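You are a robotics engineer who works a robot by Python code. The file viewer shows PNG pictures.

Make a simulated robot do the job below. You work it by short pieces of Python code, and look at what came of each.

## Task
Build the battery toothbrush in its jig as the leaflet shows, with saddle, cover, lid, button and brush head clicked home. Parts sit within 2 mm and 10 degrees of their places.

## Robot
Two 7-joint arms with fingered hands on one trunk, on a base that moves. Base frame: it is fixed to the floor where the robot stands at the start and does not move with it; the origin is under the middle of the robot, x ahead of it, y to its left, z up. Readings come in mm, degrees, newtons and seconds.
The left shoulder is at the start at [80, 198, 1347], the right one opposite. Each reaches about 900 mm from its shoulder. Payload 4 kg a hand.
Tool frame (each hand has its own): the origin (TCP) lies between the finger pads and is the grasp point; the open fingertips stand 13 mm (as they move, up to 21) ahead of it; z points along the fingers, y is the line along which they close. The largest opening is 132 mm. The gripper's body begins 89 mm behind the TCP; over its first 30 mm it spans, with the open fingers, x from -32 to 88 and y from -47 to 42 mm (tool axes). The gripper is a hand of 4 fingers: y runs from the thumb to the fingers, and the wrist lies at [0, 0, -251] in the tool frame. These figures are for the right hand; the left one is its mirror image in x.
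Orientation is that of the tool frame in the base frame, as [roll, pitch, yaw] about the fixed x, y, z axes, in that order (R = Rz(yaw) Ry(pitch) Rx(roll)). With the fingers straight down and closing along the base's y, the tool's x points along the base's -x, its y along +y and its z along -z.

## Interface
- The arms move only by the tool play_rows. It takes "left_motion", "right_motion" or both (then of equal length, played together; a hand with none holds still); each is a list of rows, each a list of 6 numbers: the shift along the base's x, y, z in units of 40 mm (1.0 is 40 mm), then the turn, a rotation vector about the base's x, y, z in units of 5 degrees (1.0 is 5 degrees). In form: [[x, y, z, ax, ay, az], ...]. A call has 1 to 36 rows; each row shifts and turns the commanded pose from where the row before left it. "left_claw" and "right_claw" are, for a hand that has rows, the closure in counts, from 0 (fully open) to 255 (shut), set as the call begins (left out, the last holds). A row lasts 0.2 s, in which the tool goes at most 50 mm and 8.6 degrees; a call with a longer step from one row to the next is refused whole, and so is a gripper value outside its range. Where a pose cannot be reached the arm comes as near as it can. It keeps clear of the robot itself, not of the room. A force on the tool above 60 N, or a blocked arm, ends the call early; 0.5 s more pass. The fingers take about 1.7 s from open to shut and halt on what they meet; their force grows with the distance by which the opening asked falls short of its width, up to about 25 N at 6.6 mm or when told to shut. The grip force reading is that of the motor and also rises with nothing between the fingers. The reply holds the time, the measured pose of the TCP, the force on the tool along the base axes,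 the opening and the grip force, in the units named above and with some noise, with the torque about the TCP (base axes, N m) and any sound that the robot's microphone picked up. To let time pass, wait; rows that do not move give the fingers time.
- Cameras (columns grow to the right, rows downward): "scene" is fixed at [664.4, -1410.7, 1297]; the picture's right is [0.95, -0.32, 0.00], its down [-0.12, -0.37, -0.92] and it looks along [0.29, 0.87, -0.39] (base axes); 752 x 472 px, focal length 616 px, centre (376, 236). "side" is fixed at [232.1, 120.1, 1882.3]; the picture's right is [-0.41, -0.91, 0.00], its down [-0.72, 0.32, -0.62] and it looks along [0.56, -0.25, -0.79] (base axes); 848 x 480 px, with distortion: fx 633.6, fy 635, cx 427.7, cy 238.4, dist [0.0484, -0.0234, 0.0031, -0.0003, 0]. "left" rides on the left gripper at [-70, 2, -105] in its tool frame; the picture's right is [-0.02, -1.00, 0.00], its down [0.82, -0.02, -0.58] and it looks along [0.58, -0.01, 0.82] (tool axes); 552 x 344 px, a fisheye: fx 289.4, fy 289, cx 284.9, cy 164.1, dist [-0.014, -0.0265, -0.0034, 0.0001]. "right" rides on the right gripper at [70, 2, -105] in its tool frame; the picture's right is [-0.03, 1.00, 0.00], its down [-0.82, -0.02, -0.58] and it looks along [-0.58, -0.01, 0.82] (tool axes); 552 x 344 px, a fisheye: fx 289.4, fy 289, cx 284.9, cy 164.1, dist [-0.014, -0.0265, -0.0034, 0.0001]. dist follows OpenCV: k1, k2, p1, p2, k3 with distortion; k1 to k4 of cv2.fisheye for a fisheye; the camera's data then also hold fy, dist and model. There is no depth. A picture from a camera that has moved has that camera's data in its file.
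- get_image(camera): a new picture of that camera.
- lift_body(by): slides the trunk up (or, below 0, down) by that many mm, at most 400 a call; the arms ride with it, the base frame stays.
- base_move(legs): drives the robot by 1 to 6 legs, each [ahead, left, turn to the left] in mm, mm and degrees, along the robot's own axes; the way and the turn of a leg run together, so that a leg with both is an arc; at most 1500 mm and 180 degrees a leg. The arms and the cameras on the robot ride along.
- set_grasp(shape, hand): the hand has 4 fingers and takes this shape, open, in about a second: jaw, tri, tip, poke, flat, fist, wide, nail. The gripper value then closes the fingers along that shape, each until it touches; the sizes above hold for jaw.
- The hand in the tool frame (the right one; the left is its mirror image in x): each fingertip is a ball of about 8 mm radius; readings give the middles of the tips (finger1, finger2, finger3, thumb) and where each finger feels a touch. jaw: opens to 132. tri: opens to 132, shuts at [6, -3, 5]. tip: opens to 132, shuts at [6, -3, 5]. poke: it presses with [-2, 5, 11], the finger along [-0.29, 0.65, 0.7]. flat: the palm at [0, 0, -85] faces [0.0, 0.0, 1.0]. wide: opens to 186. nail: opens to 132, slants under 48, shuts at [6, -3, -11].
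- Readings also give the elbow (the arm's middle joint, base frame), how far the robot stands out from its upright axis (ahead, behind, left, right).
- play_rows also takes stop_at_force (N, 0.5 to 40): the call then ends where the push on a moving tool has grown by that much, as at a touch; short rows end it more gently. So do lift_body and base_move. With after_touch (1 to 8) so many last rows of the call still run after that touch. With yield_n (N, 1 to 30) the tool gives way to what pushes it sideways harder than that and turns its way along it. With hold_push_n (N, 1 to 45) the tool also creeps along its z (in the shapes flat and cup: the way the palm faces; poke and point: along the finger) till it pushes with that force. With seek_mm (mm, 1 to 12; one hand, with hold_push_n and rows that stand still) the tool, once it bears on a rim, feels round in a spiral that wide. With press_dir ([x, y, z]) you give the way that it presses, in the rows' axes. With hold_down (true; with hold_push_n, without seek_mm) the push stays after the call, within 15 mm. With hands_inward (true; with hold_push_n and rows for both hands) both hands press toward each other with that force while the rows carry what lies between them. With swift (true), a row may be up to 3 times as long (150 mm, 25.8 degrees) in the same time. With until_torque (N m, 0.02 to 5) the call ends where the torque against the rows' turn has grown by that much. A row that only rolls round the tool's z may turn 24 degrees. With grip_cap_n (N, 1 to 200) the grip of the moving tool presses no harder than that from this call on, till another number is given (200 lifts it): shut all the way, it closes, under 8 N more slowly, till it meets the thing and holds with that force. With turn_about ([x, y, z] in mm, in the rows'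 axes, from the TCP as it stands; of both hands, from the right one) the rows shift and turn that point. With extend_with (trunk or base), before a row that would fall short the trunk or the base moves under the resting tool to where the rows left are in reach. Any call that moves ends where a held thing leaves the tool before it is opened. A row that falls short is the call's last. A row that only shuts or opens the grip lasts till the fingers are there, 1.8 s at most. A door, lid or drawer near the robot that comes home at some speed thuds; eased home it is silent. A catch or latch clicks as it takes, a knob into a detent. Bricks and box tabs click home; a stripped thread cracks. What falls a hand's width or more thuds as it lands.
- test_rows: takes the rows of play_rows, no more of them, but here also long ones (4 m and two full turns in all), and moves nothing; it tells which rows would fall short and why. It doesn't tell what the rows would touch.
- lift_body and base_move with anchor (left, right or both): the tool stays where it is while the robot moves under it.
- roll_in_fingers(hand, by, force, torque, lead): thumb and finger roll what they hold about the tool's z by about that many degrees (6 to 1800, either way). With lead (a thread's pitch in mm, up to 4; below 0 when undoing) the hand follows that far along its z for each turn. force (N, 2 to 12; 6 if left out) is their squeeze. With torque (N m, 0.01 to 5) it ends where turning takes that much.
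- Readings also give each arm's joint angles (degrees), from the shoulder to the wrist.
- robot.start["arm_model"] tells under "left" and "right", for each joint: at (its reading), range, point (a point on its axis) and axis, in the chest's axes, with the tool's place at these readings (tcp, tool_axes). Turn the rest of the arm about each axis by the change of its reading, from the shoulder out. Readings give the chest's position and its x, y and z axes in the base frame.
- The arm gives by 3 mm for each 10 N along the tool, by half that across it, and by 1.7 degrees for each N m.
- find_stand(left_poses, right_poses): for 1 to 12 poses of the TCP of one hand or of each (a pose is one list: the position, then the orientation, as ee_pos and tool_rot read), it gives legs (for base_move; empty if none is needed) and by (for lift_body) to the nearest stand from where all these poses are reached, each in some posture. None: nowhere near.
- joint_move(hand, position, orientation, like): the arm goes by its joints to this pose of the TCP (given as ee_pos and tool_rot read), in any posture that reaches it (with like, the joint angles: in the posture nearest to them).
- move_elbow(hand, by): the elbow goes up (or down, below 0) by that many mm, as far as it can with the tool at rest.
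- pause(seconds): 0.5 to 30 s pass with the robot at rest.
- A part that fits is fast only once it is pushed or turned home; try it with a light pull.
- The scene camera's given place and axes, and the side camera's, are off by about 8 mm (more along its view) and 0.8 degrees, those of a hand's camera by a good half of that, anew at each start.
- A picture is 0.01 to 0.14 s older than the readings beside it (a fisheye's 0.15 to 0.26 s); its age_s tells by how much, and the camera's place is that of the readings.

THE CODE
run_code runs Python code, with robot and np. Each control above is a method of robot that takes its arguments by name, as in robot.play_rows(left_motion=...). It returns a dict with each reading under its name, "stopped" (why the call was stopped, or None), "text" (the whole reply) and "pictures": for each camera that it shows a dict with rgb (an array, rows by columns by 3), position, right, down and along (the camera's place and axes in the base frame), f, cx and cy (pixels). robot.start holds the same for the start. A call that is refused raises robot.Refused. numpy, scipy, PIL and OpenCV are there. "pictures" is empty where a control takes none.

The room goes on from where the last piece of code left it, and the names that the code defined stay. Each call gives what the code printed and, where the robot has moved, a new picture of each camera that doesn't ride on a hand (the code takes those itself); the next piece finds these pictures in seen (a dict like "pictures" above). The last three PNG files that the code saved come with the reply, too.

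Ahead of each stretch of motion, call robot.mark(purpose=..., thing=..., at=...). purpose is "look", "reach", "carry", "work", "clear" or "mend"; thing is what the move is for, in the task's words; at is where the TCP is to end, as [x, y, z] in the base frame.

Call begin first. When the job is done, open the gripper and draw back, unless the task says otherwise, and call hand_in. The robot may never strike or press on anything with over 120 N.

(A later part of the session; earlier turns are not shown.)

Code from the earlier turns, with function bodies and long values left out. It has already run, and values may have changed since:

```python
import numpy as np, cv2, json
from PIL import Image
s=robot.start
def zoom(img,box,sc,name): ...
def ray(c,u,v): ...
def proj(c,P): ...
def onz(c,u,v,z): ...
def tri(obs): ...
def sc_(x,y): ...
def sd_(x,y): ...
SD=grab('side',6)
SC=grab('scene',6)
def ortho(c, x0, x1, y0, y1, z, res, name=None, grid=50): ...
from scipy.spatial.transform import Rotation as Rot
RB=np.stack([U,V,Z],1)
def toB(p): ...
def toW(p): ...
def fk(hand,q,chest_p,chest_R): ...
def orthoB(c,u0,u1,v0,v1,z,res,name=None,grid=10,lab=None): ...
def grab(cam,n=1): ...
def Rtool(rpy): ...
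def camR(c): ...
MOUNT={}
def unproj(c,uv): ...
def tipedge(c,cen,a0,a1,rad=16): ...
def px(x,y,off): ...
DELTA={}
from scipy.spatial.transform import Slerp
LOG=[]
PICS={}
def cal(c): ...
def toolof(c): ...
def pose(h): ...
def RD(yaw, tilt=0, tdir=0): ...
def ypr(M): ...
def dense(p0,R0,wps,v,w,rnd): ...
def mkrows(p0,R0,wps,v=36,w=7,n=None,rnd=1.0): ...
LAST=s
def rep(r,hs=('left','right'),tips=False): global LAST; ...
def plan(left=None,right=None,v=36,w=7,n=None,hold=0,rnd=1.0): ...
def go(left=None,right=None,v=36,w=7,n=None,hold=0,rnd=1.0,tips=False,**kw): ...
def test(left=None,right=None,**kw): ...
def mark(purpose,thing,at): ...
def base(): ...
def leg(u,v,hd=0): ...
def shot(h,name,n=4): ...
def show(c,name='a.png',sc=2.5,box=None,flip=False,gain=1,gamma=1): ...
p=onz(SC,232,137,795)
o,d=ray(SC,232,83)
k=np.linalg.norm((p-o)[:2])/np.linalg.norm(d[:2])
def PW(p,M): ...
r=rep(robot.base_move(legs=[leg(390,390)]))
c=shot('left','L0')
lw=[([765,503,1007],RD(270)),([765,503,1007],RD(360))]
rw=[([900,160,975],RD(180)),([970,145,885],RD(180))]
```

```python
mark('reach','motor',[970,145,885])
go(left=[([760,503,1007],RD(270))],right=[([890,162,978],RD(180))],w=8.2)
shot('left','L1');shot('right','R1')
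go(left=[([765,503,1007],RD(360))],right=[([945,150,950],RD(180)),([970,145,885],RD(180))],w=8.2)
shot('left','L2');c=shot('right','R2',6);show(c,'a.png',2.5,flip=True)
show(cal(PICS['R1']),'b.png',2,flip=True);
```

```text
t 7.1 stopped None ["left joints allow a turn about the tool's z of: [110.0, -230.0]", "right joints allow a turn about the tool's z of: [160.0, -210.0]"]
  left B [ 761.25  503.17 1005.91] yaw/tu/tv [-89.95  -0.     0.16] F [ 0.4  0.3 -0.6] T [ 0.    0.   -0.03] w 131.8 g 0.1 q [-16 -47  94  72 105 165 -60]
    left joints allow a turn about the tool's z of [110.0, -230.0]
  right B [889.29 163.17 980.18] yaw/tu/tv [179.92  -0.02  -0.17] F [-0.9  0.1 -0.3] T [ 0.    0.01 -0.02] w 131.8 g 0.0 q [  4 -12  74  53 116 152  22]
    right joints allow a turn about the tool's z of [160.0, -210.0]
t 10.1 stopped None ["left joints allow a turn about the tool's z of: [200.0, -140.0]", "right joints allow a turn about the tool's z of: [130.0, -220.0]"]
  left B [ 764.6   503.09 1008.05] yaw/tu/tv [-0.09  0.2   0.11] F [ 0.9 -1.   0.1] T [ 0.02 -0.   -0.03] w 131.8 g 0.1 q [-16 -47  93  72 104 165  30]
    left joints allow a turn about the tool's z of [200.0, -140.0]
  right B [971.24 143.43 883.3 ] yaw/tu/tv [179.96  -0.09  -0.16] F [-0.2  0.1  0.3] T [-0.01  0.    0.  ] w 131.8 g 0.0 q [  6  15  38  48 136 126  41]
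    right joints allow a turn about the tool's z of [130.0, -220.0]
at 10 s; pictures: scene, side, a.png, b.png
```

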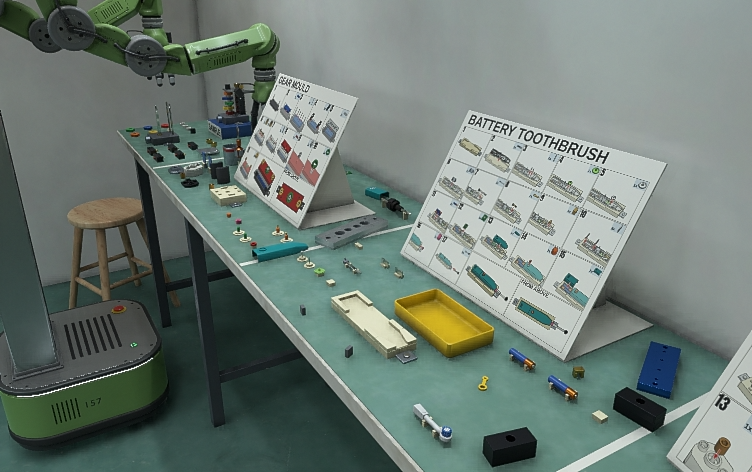

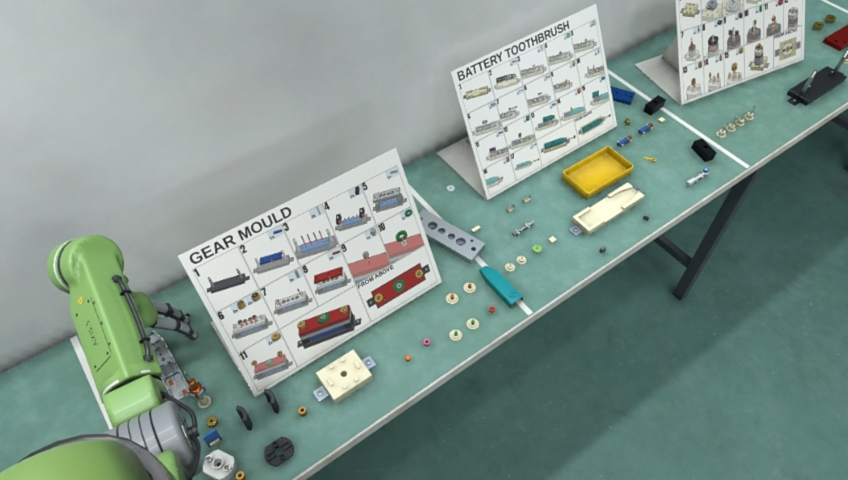

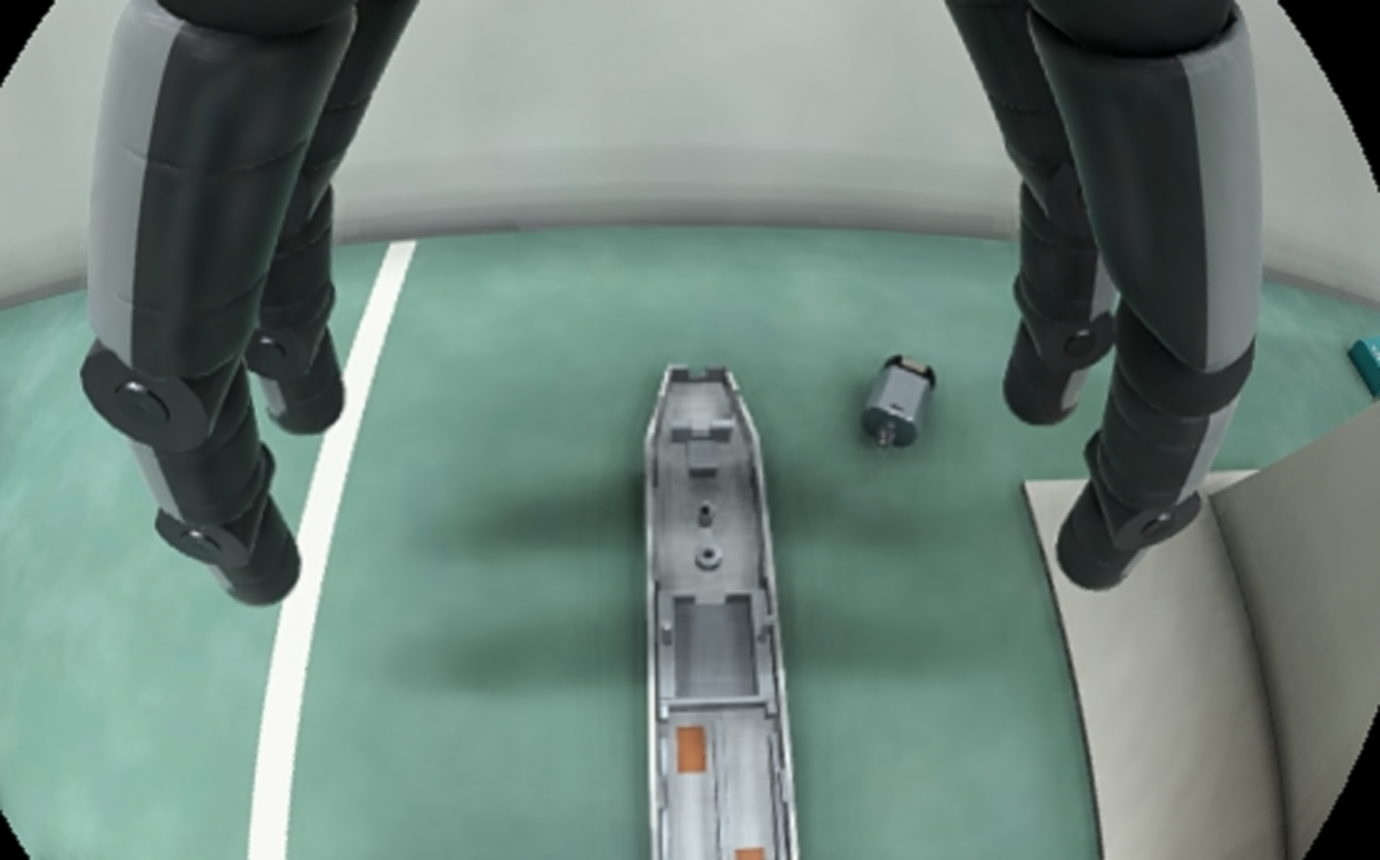

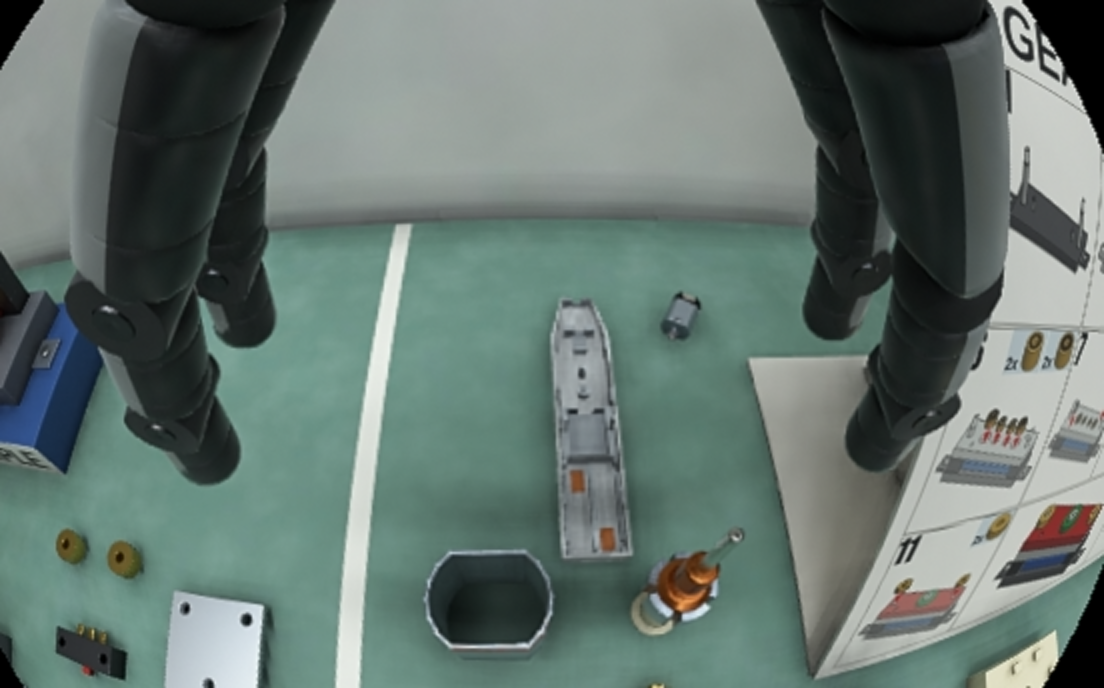

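```python
D=[]
for i in range(6):
    r=robot.pause(seconds=0.5);c=grab('right',1);p,M=toolof(c)
    f=fk('right',r['right_joint angles'],np.array([0,0,0.]),np.eye(3))[0][-1]
    print(toB(p),ypr(RB.T@M),toB(r['right_ee_pos']),ypr(RB.T@Rtool(r['right_tool_rot'])),r['right_joint angles'],toB(r['chest position']))
    D.append(c['rgbf'][...,1])
for d in D: print(np.round(cv2.phaseCorrelate(D[0][20:220,180:380].astype(float),d[20:220,180:380].astype(float))[0],2),end=' ')
c=cal(PICS['R2']);show(c,'a.png',6,box=(170,0,320,215),flip=True);
```

```text
[971.83 143.66 884.26] [179.95  -0.04  -0.25] [970.49 142.74 884.8 ] [179.9  -0.2  -0.3] [5.8, 15.1, 38.0, 47.7, 135.6, 125.6, 40.5] [ 386.98  387.31 1348.4 ]
[971.83 143.75 884.25] [179.95  -0.05  -0.25] [970.58 142.72 884.8 ] [179.9  -0.2  -0.3] [5.8, 15.1, 38.0, 47.7, 135.6, 125.6, 40.5] [ 387.08  387.28 1348.4 ]
[971.83 143.75 884.25] [179.95  -0.05  -0.25] [970.6  142.82 884.8 ] [179.9  -0.2  -0.3] [5.8, 15.1, 38.0, 47.7, 135.6, 125.6, 40.5] [ 387.08  387.28 1348.4 ]
[971.83 143.75 884.25] [179.95  -0.05  -0.25] [970.49 142.74 884.8 ] [179.9  -0.2  -0.3] [5.8, 15.1, 38.0, 47.7, 135.6, 125.6, 40.5] [ 387.08  387.28 1348.4 ]
[971.83 143.75 884.25] [179.95  -0.05  -0.25] [970.58 142.72 884.8 ] [179.9  -0.2  -0.3] [5.8, 15.1, 38.0, 47.7, 135.6, 125.6, 40.5] [ 387.08  387.28 1348.4 ]
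[971.83 143.75 884.25] [179.95  -0.05  -0.25] [970.51 142.84 884.8 ] [179.9  -0.2  -0.3] [5.8, 15.1, 38.0, 47.7, 135.6, 125.6, 40.5] [ 387.08  387.28 1348.4 ]
[0. 0.] [-0.04  0.07] [-0.09  0.07] [-0.06  0.08] [-0.06  0.05] [-0.06  0.08]
at 13 s; pictures: scene, side, a.png
```

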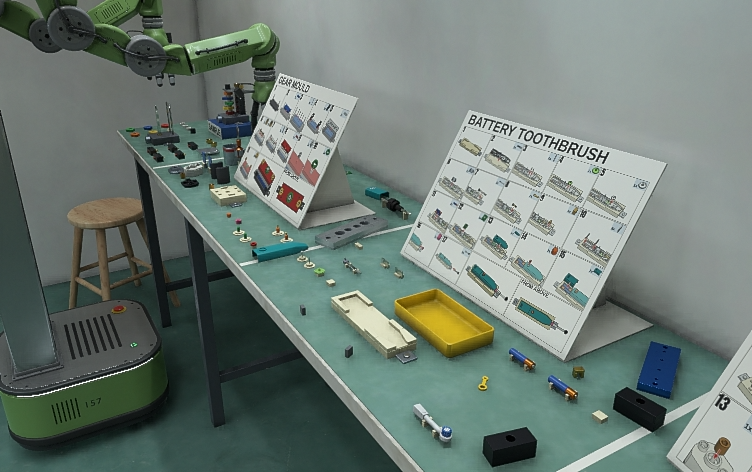

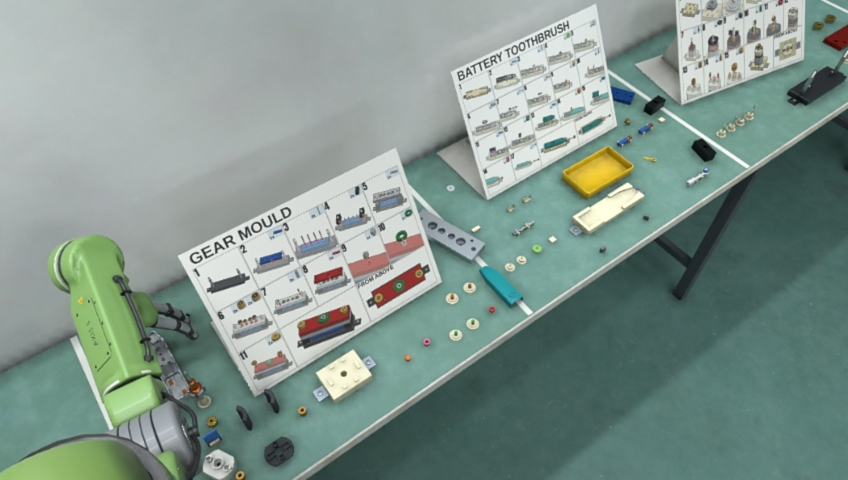

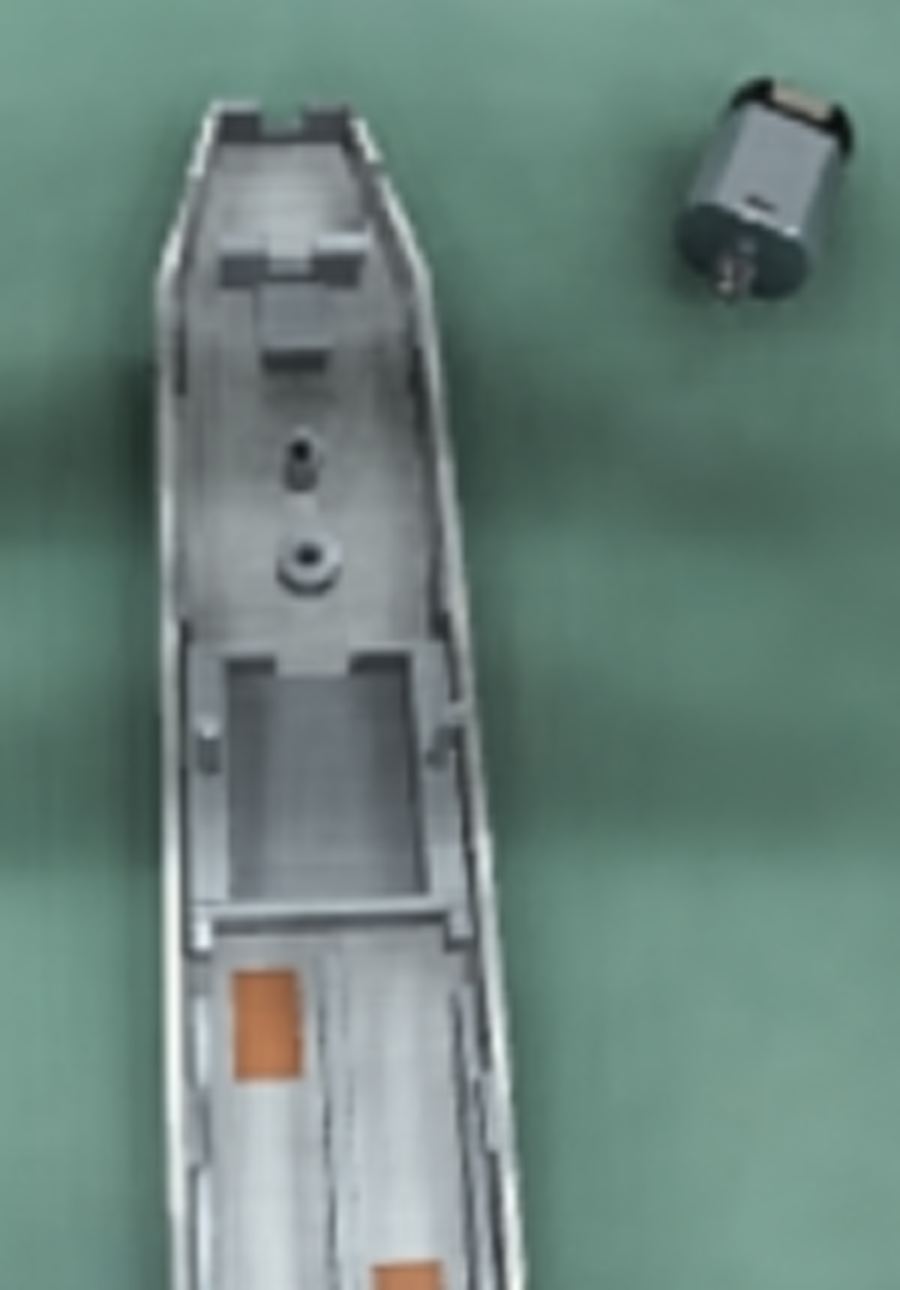

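```python
print(cv2.phaseCorrelate(PICS['R2']['rgbf'][20:220,180:380,1].astype(float),D[-1][20:220,180:380].astype(float)))
shot('right','R2',8)
def crop(c,P,half=30,sc=8,grid=True,gain=1,gamma=1,marks=None):
    q=proj(c,toW(P))[0] if len(P)==3 else np.array(P,float)
    hx,hy=(half,half) if np.isscalar(half) else half
    x0=int(round(q[0]))-hx;y0=int(round(q[1]))-hy
    xs=x0+(np.arange(2*hx*sc))/sc;ys=y0+(np.arange(2*hy*sc))/sc;X,Y=np.meshgrid(xs,ys)
    im=cv2.remap(c['rgbf'],X.astype(np.float32),Y.astype(np.float32),cv2.INTER_CUBIC)
    im=(np.clip(im*gain/255,0,1)**gamma*255).astype(np.uint8)
    if grid:
        for x in range(int(np.ceil(x0/10))*10,x0+2*hx,10):
            cv2.line(im,((x-x0)*sc,0),((x-x0)*sc,6),(255,255,0),1);cv2.putText(im,str(x),((x-x0)*sc-12,18),0,0.4,(255,255,0),1)
        for y in range(int(np.ceil(y0/10))*10,y0+2*hy,10):
            cv2.line(im,(0,(y-y0)*sc),(6,(y-y0)*sc),(255,255,0),1);cv2.putText(im,str(y),(8,(y-y0)*sc+4),0,0.4,(255,255,0),1)
    for m in (marks or []):
        pts,col=m
        for a in proj(c,toW(np.atleast_2d(pts))):
            cv2.circle(im,(int(round((a[0]-x0)*sc*4)),int(round((a[1]-y0)*sc*4))),5,col,-1,cv2.LINE_AA,2)
    print('crop origin',x0,y0,'scale',sc)
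    return im
def save(ims,name='a.png',vert=False):
    if not isinstance(ims,list): ims=[ims]
    ax=1 if vert else 0;m=max(i.shape[ax] for i in ims)
    ims=[np.pad(i,((0,0 if vert else m-i.shape[0]),(0,m-i.shape[1] if vert else 0),(0,0))) for i in ims]
    Image.fromarray((np.vstack if vert else np.hstack)(ims)).save(name)
def triB(obs):
    P,e=tri(obs);return toB(P),e
def blob(c,P,fn,half=12):
    q=proj(c,toW(P))[0] if len(P)==3 else np.array(P,float);x0=int(round(q[0]))-half;y0=int(round(q[1]))-half
    w=fn(c['rgbf'][y0:y0+2*half+1,x0:x0+2*half+1]);w=np.clip(w,0,None);Y,X=np.mgrid[:w.shape[0],:w.shape[1]]
    return np.array([x0+(w*X).sum()/w.sum(),y0+(w*Y).sum()/w.sum()])
C=[cal(PICS[k]) for k in('R0','R1','R2')]
org=lambda a:np.clip((a[...,0]-a[...,2]-20)/70,0,1)
obs=[(c,*blob(c,[943,143,797],org,14)) for c in C];print([o[1:] for o in obs],triB(obs),triB(obs[1:]),triB(obs[::2]))
save([crop(C[0],[1000,137,800],(22,32),10),crop(C[1],[1000,137,800],(24,50),9),crop(C[2],[1000,137,800],(36,72),6)])
```

```text
((0.7138561062885174, -0.5287818124398882), 0.8933906089120003)
[(np.float64(248.34661923635247), np.float64(206.39666312998895)), (np.float64(262.7906294994069), np.float64(102.68036470688425)), (np.float64(276.21646519085215), np.float64(43.001425307995476))] (array([940.51, 140.27, 795.18]), [0.97, 0.41, 0.66]) (array([941.1 , 140.63, 793.35]), [0.17, 0.17]) (array([940.64, 140.08, 795.16]), [0.8, 0.8])
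crop origin 228 204 scale 10
crop origin 238 103 scale 9
crop origin 237 56 scale 6
at 13 s; pictures: a.png
```

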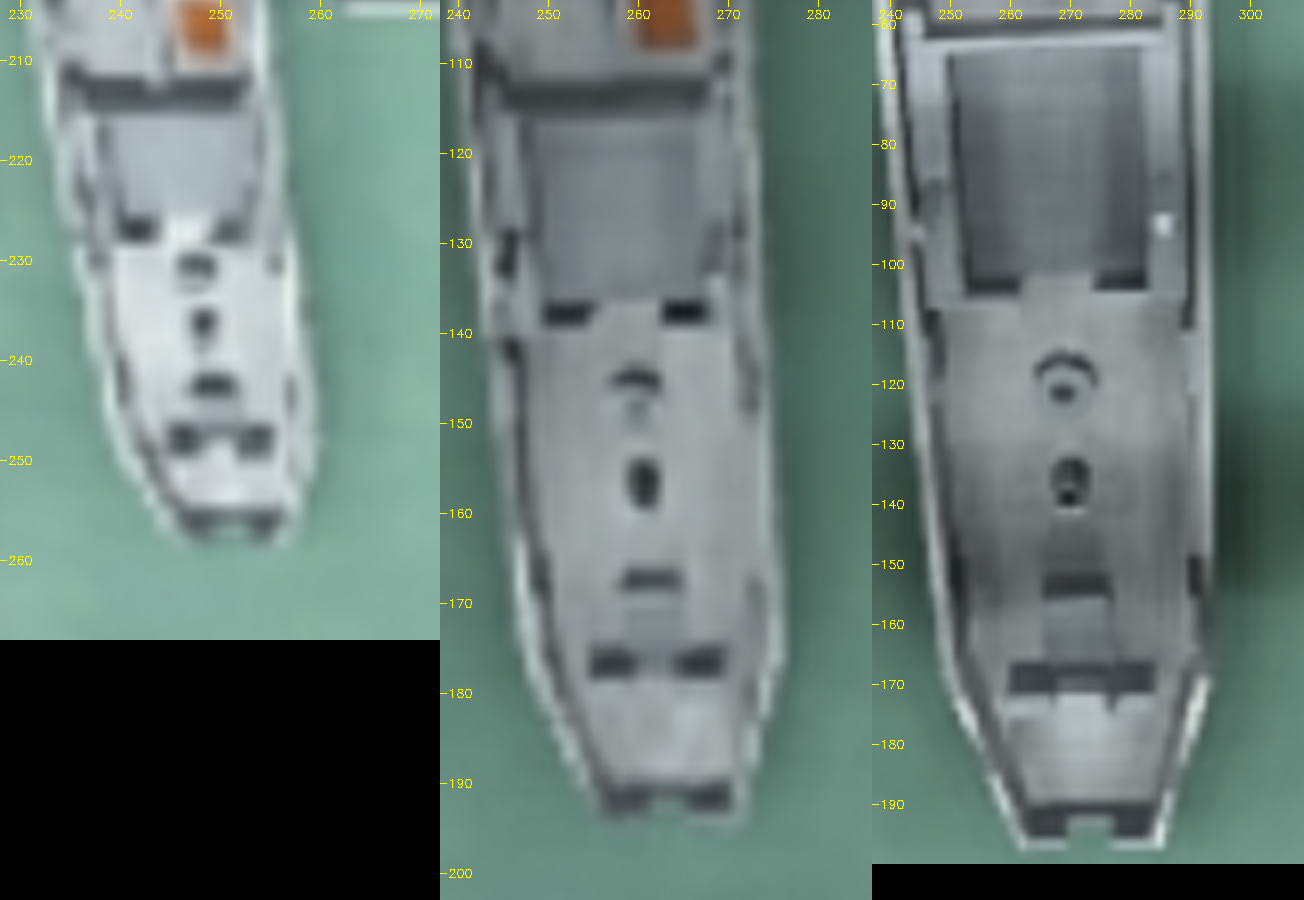

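```python
def oz(c,u,v,z): return toB(onz(c,u,v,z))
def oplane(c,u,v,axis,val):
    o,d=ray(c,u,v);o=toB(o);d=toB(d);return o+d*(val-o[axis])/d[axis]
def hgt(c,b,t,z):
    p=oz(c,*b,z);return p,oplane(c,*t,0,p[0])
c=C[2];zf=794.5
print('cam',toB(c['position']))
for n,b,t in [('nose wall',(266,189.7),(266,195.7)),('notch',(273,189.7),(273,192)),('bearing',(263,166.6),(263,171.8)),('pad',(271,151.7),(271,155.4)),('bayfront',(257,102),(257,105)),('boss1',(269,114.2),(269,117)),('boss2',(270,132.3),(270,137.5)),('backwall',(266,59.7),(266,62))]:
    print(n,*hgt(c,b,t,zf))
c=C[1]
for n,b,t in [('bayfront',(252,136.6),(252,139.3)),('backwall',(256,111.5),(256,115.5)),('bearing',(257,175),(257,178.6))]:
    print(n,*hgt(c,b,t,zf))
print('post L',triB([(C[1],268.5,134),(C[2],285.5,93)]))
print('post R',triB([(C[1],245,134.5),(C[2],244.5,94.5)]))
print('nose corners',triB([(C[0],256.3,257.8),(C[1],270.5,194),(C[2],285.3,196.5)]),triB([(C[0],247,258),(C[1],256.5,194),(C[2],262,197)]))
save([crop(C[0],[1050,72,800],20,10),crop(C[1],[1050,72,800],22,10),crop(C[2],[1050,72,800],30,10)])
save(orthoB(C[2],930,1080,50,170,803,0.15,None,10),'b.png')
```

```text
cam [905.49 148.29 980.54]
nose wall [1061.34  128.17  794.5 ] [1061.34  128.61  802.18]
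notch [1061.39  134.06  794.5 ] [1061.39  134.18  797.48]
bearing [1037.48  127.19  794.5 ] [1037.48  127.66  801.44]
pad [1023.61  134.18  794.5 ] [1023.61  134.42  799.67]
bayfront [982.41 126.21 794.5 ] [982.41 126.71 799.87]
boss1 [992.06 134.15 794.5 ] [992.06 134.4  799.13]
boss2 [1006.74  134.2   794.5 ] [1006.74  134.59  802.23]
backwall [952.11 133.85 794.5 ] [952.11 134.27 800.64]
bayfront [981.52 126.06 794.5 ] [981.52 126.69 800.6 ]
backwall [950.65 132.72 794.5 ] [950.65 133.67 804.63]
bearing [1035.62  127.74  794.5 ] [1035.62  128.33  801.72]
post L (array([970.42, 146.15, 809.46]), [0.14, 0.14])
post R (array([971.65, 120.25, 807.1 ]), [0.29, 0.29])
nose corners (array([1064.99,  142.76,  797.21]), [1.93, 0.61, 2.04]) (array([1066.41,  124.53,  796.22]), [0.3, 1.14, 1.2])
crop origin 196 233 scale 10
crop origin 192 165 scale 10
crop origin 168 153 scale 10
at 13 s; pictures: a.png, b.png
```

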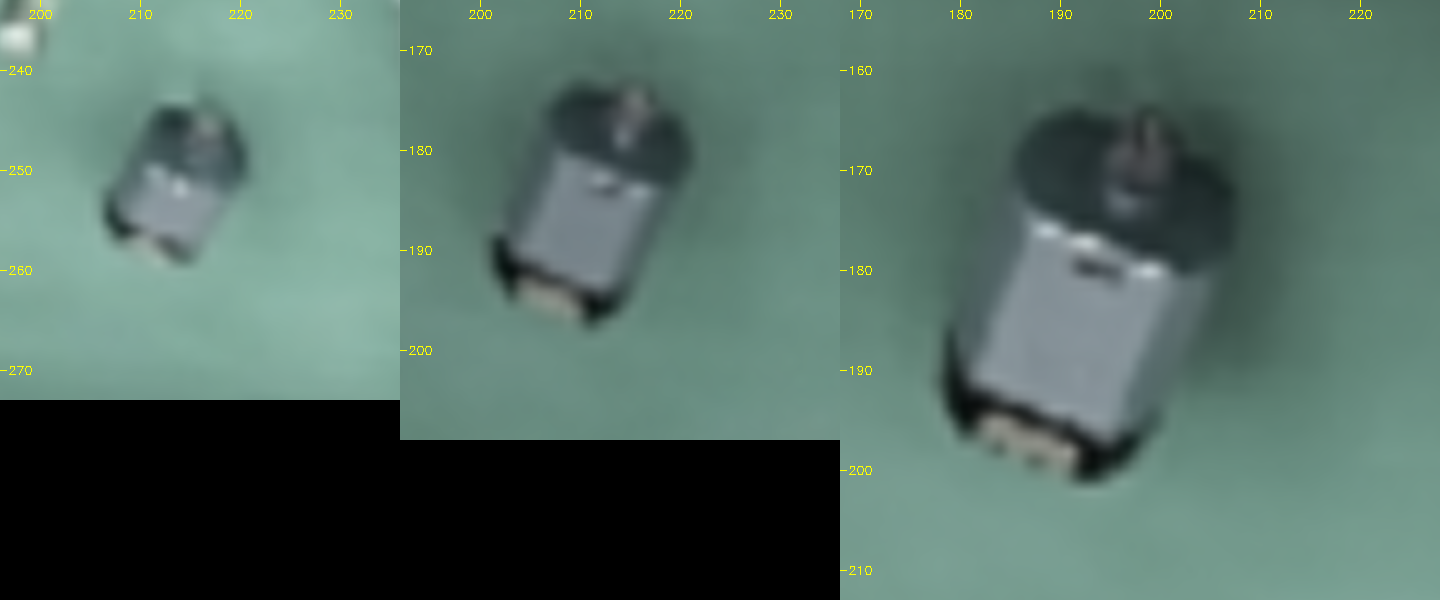

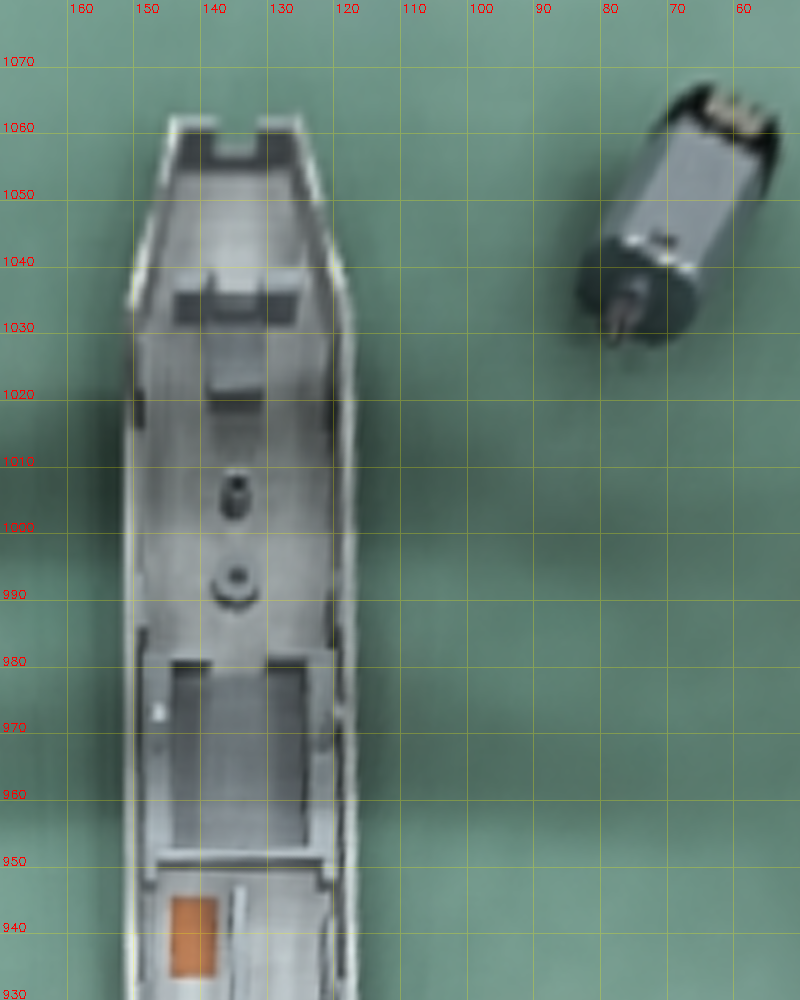

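```python
mark('reach','motor',[1022,150,884])
r=rep(robot.base_move(legs=[leg(440,394,base()[1])]),['right']);print(base())
r=rep(robot.set_grasp(shape='tip',hand='right'),['right'],True)
c=shot('right','R3',8);show(c,'a.png',2,flip=True);
```

```text
t 14.8 stopped None []
  right B [1027.1   149.72  883.18] yaw/tu/tv [-179.94   -0.18   -0.23] F [-0.2 -0.6  0. ] T [-0.02  0.02 -0.01] w 131.8 g 0.0 q [  6  15  38  48 136 126  40]
(array([ 444.66,  395.08, 1348.4 ]), np.float64(0.4449102667086482))
t 15.7 stopped None []
  right B [1023.9   150.37  884.12] yaw/tu/tv [179.99   0.02  -0.13] F [-0.6 -0.4 -0.3] T [-0.01 -0.02  0.  ] w 131.8 g 0.0 q [  6  15  38  48 136 126  40]
   tips [[17.9, 73.9, 4.8], [-17.5, 74.3, 5.2], [-17.7, -73.7, 5.3], [18.4, -73.0, 5.0]]
at 16 s; pictures: scene, side, a.png
```

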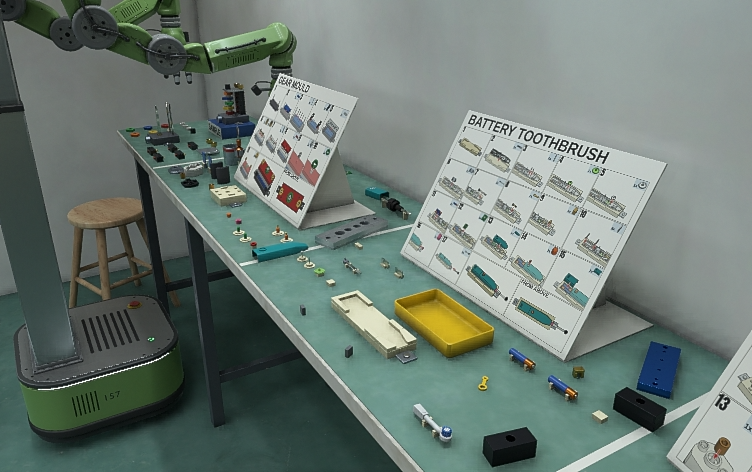

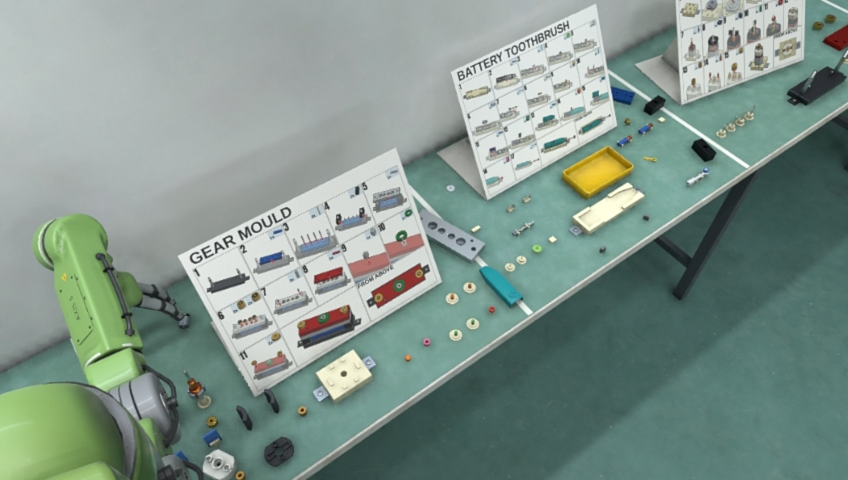

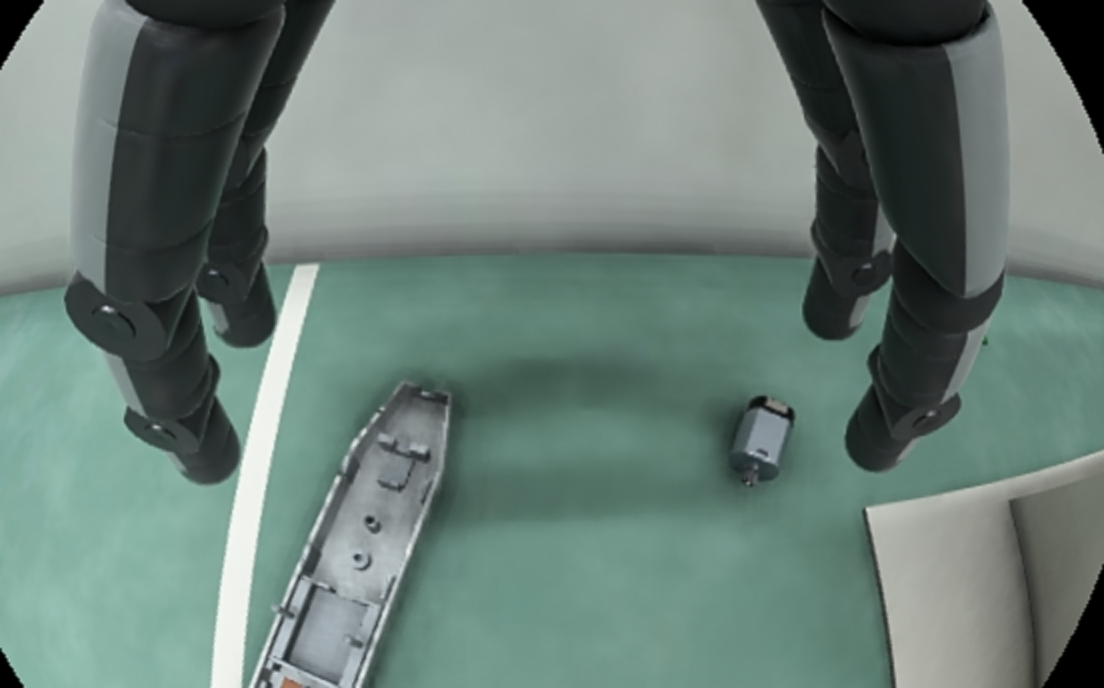

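```python
c=cal(PICS['R3']);c2=shot('right','R3b',2)
print(np.abs(c2['rgbf']-c['rgbf']).mean())
save([orthoB(cal(PICS['R2']),900,1150,20,280,798,0.4,None,20),orthoB(c2,900,1150,20,280,798,0.4,None,20)],'a.png')
a=grab('side',2) if False else seen['side']
d=np.abs(a['rgb'].astype(int)-SD['rgb'].astype(int)).max(2);d2=np.abs(seen['scene']['rgb'].astype(int)-SC['rgb'].astype(int)).max(2)
save([np.dstack([np.clip(d*3,0,255).astype(np.uint8)]*3),np.dstack([np.clip(d2*3,0,255).astype(np.uint8)]*3)],'b.png')
print(LOG[-2]['text'])
```

```text
5.4345384
time: 14.8
left_ee_pos: [696.3, 670.4, 1005.7]
left_tool_rot: [179.9, -0.1, 11.9]
left_ft_force: [-0.3, 0.0, 1.0]
left_ft_torque: [0.01, 0.02, 0.03]
left_width: 131.8
left_grip_force: 0.0
left_shape: jaw
left_fingertips: [[-18.6, 74.4, 4.8], [18.4, 74.1, 5.8], [18.4, -74.2, 5.1], [-18.5, -74.0, 5.7]]
left_joint angles: [-15.8, -46.8, 93.3, 72.2, 104.6, 165.0, 29.8]
left_elbow: [407.7, 683.6, 1142.4]
right_ee_pos: [973.8, 359.7, 881.4]
right_tool_rot: [-179.8, -0.2, -168.0]
right_ft_force: [-0.1, -0.6, 0.0]
right_ft_torque: [-0.02, 0.02, -0.01]
right_width: 131.8
right_grip_force: 0.0
right_shape: jaw
right_fingertips: [[17.9, 73.9, 4.8], [-17.5, 74.3, 5.2], [-17.7, -73.7, 5.3], [18.4, -73.0, 5.0]]
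right_joint angles: [5.8, 15.1, 38.0, 47.7, 135.5, 125.7, 40.4]
right_elbow: [666.4, 323.5, 1116.0]
trunk travel left (down, up): [-758.0, 82.0]
robot x, y, heading: [349.4, 476.9, 12.3]
stands out: [650.0, 275.0, 298.0, 332.0]
chest position: [352.8, 478.9, 1348.4]
chest axes: [[0.9765, 0.2155, -0.0051], [-0.2155, 0.9765, 0.0], [0.005, 0.0011, 1.0]]
at 16 s; pictures: a.png, b.png
```

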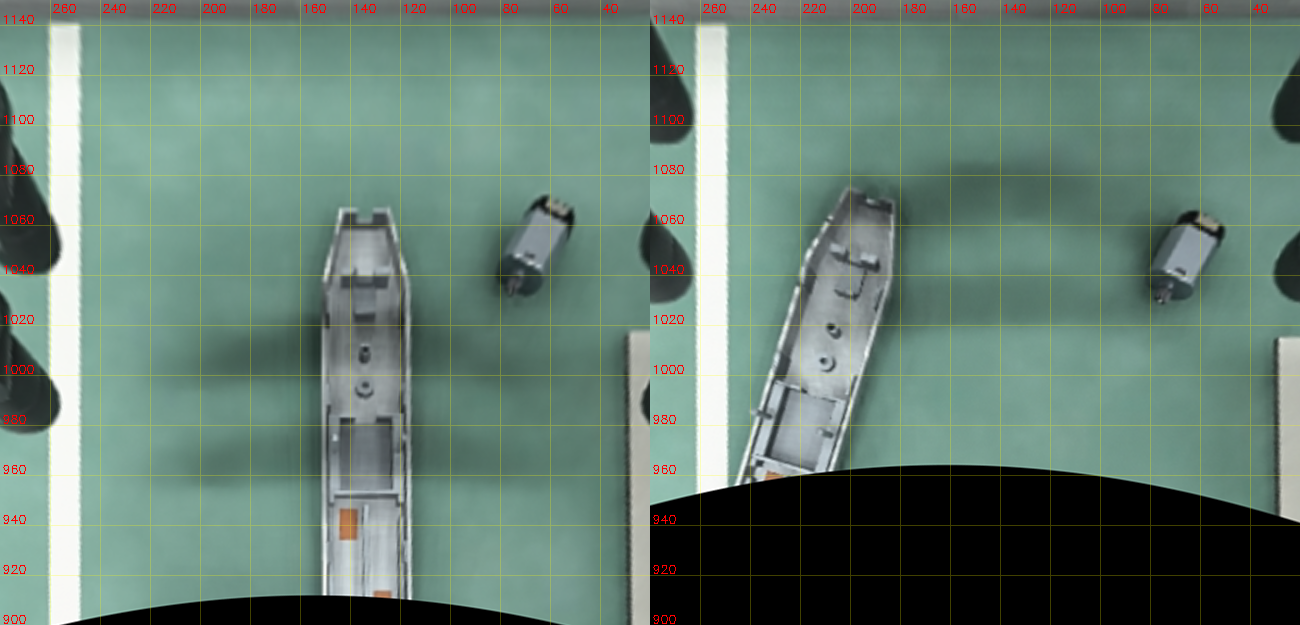

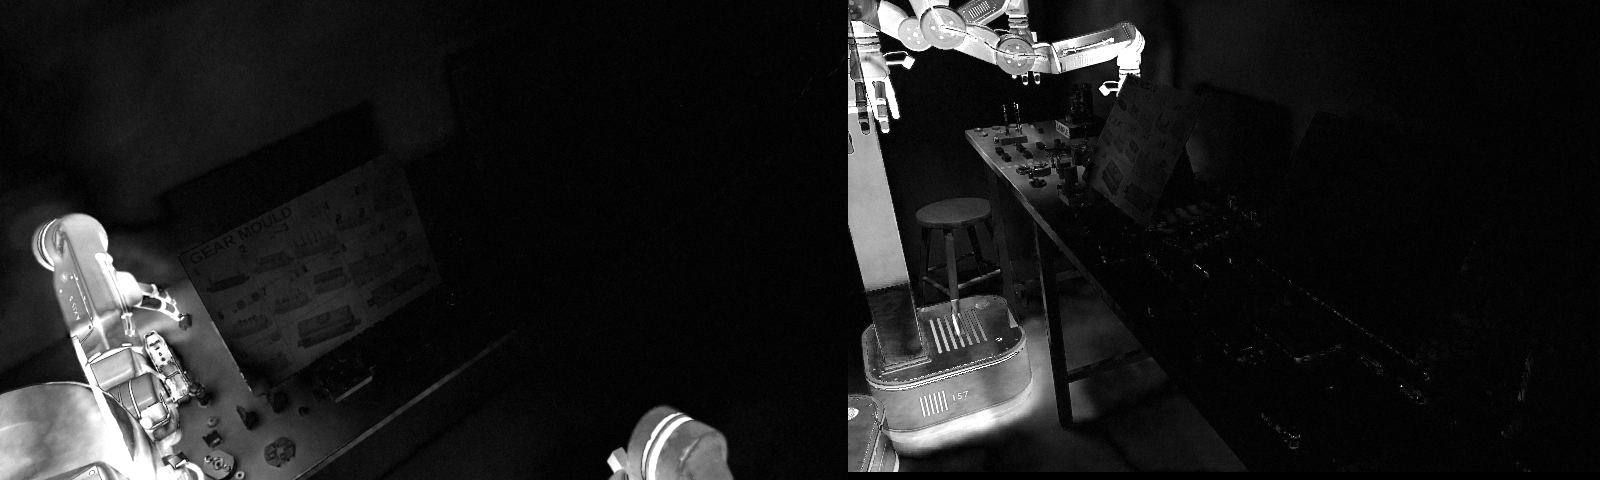

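```python
C=[cal(PICS[k]) for k in('R1','R2','R3')]
tan=lambda a:np.clip((a[...,0]-a[...,2]-3)/15,0,1)*np.clip((a[...,0]-60)/60,0,1)
obs=[(c,*blob(c,[1062,60,806],tan,9)) for c in C];P,e=triB(obs);print('tan',P,e)
def go(left=None,right=None,v=36,w=7,n=None,hold=0,rnd=1.0,tips=False,**kw):
    a=plan(left,right,v,w,n,hold,rnd)
    return rep(robot.play_rows(**a,**kw),[k[:-7] for k in a],tips)
def rep(r,hs=('left','right'),tips=False):
    global LAST;LAST=r;LOG.append({k:v for k,v in r.items() if k!='pictures'})
    known=('time','left_','right_','trunk travel','robot x','stands out','chest ','left joints allow','right joints allow')
    extra=[l for l in r['text'].split('\n') if not l.startswith(known)]
    print('t',r.get('time'),'stopped',r['stopped'],extra)
    for h in hs:
        p,M=pose(h)
        print(' ',h,'B',p.round(2),'ypr',ypr(M).round(2),'ee-d',(toB(r[h+'_ee_pos'])-p).round(1),'F',toB(r[h+'_ft_force']).round(1),'T',toB(r[h+'_ft_torque']).round(2),'w',r[h+'_width'],'g',r[h+'_grip_force'],'q',np.round(r[h+'_joint angles']).astype(int))
        if tips: print('   tips',r[h+'_fingertips'])
        for k in r:
            if k.startswith(h) and k[len(h)+1:] not in('ee_pos','tool_rot','ft_force','ft_torque','width','grip_force','shape','fingertips','joint angles','elbow') and 'joints allow' not in k: print('   ',k,r[k])
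    return r
mark('reach','motor',[1058,66,850])
go(right=[([1056,70,850],RD(156))],hold=3,right_claw=160,tips=True,n=6)
c=shot('right','R4',8);show(c,'a.png',2.5,flip=True);
```

```text
code13:32: RuntimeWarning: invalid value encountered in scalar divide
  return np.array([x0+(w*X).sum()/w.sum(),y0+(w*Y).sum()/w.sum()])
tan [nan nan nan] [nan, nan, nan]
t 18.1 stopped None []
  right B [1056.22   69.08  851.25] ypr [155.97  -0.    -0.1 ] ee-d [-0.4  0.  -1.7] F [ 0.3 -0.1  0.2] T [-0.01 -0.02  0.  ] w 49.8 g 0.0 q [ 14  32  20  39 144 111  65]
   tips [[17.2, 31.7, 5.0], [-18.3, 32.2, 5.1], [-18.5, -31.0, 5.1], [18.1, -32.4, 4.9]]
    right_mean force [-0.14, 0.05, -0.06]
at 18 s; pictures: scene, side, a.png
```

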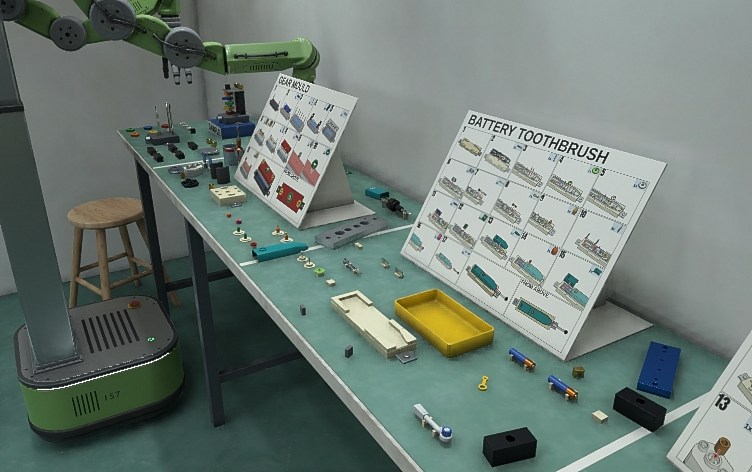

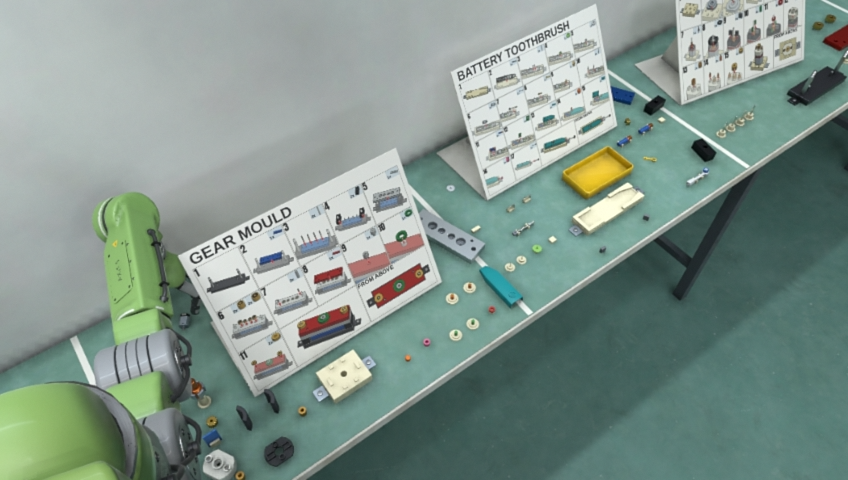

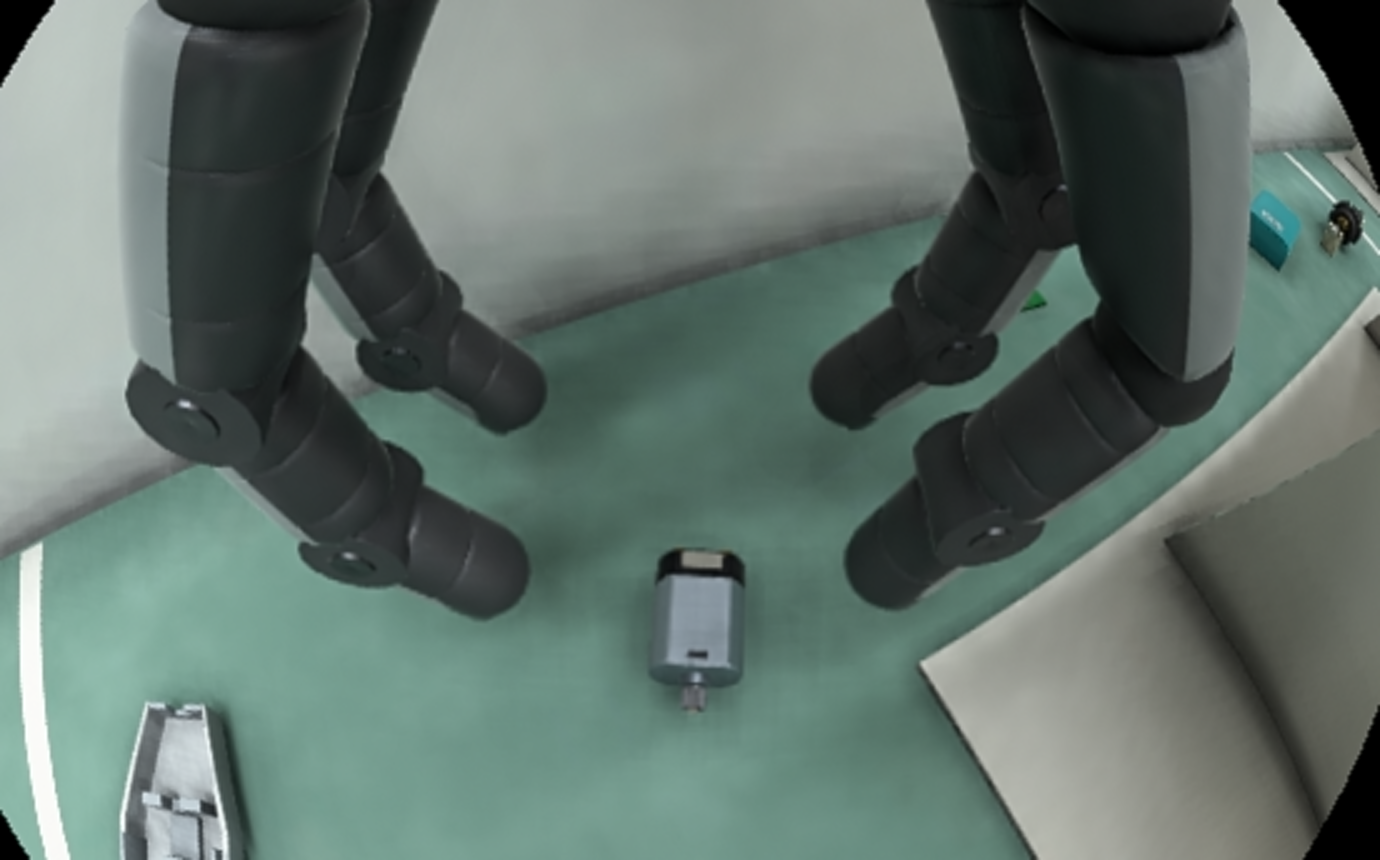

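```python
C=[cal(PICS[k]) for k in('R2','R3','R4')]
save([save_ for save_ in [np.hstack([crop(c,[1050,67,800],(26,34),9) for c in C]),np.hstack([crop(c,[1016,30,793],(26,10),9) for c in C])]],'a.png',True)
```

```text
crop origin 166 149 scale 9
crop origin 144 95 scale 9
crop origin 246 68 scale 9
crop origin 120 136 scale 9
crop origin 97 78 scale 9
crop origin 163 66 scale 9
at 18 s; pictures: a.png
```

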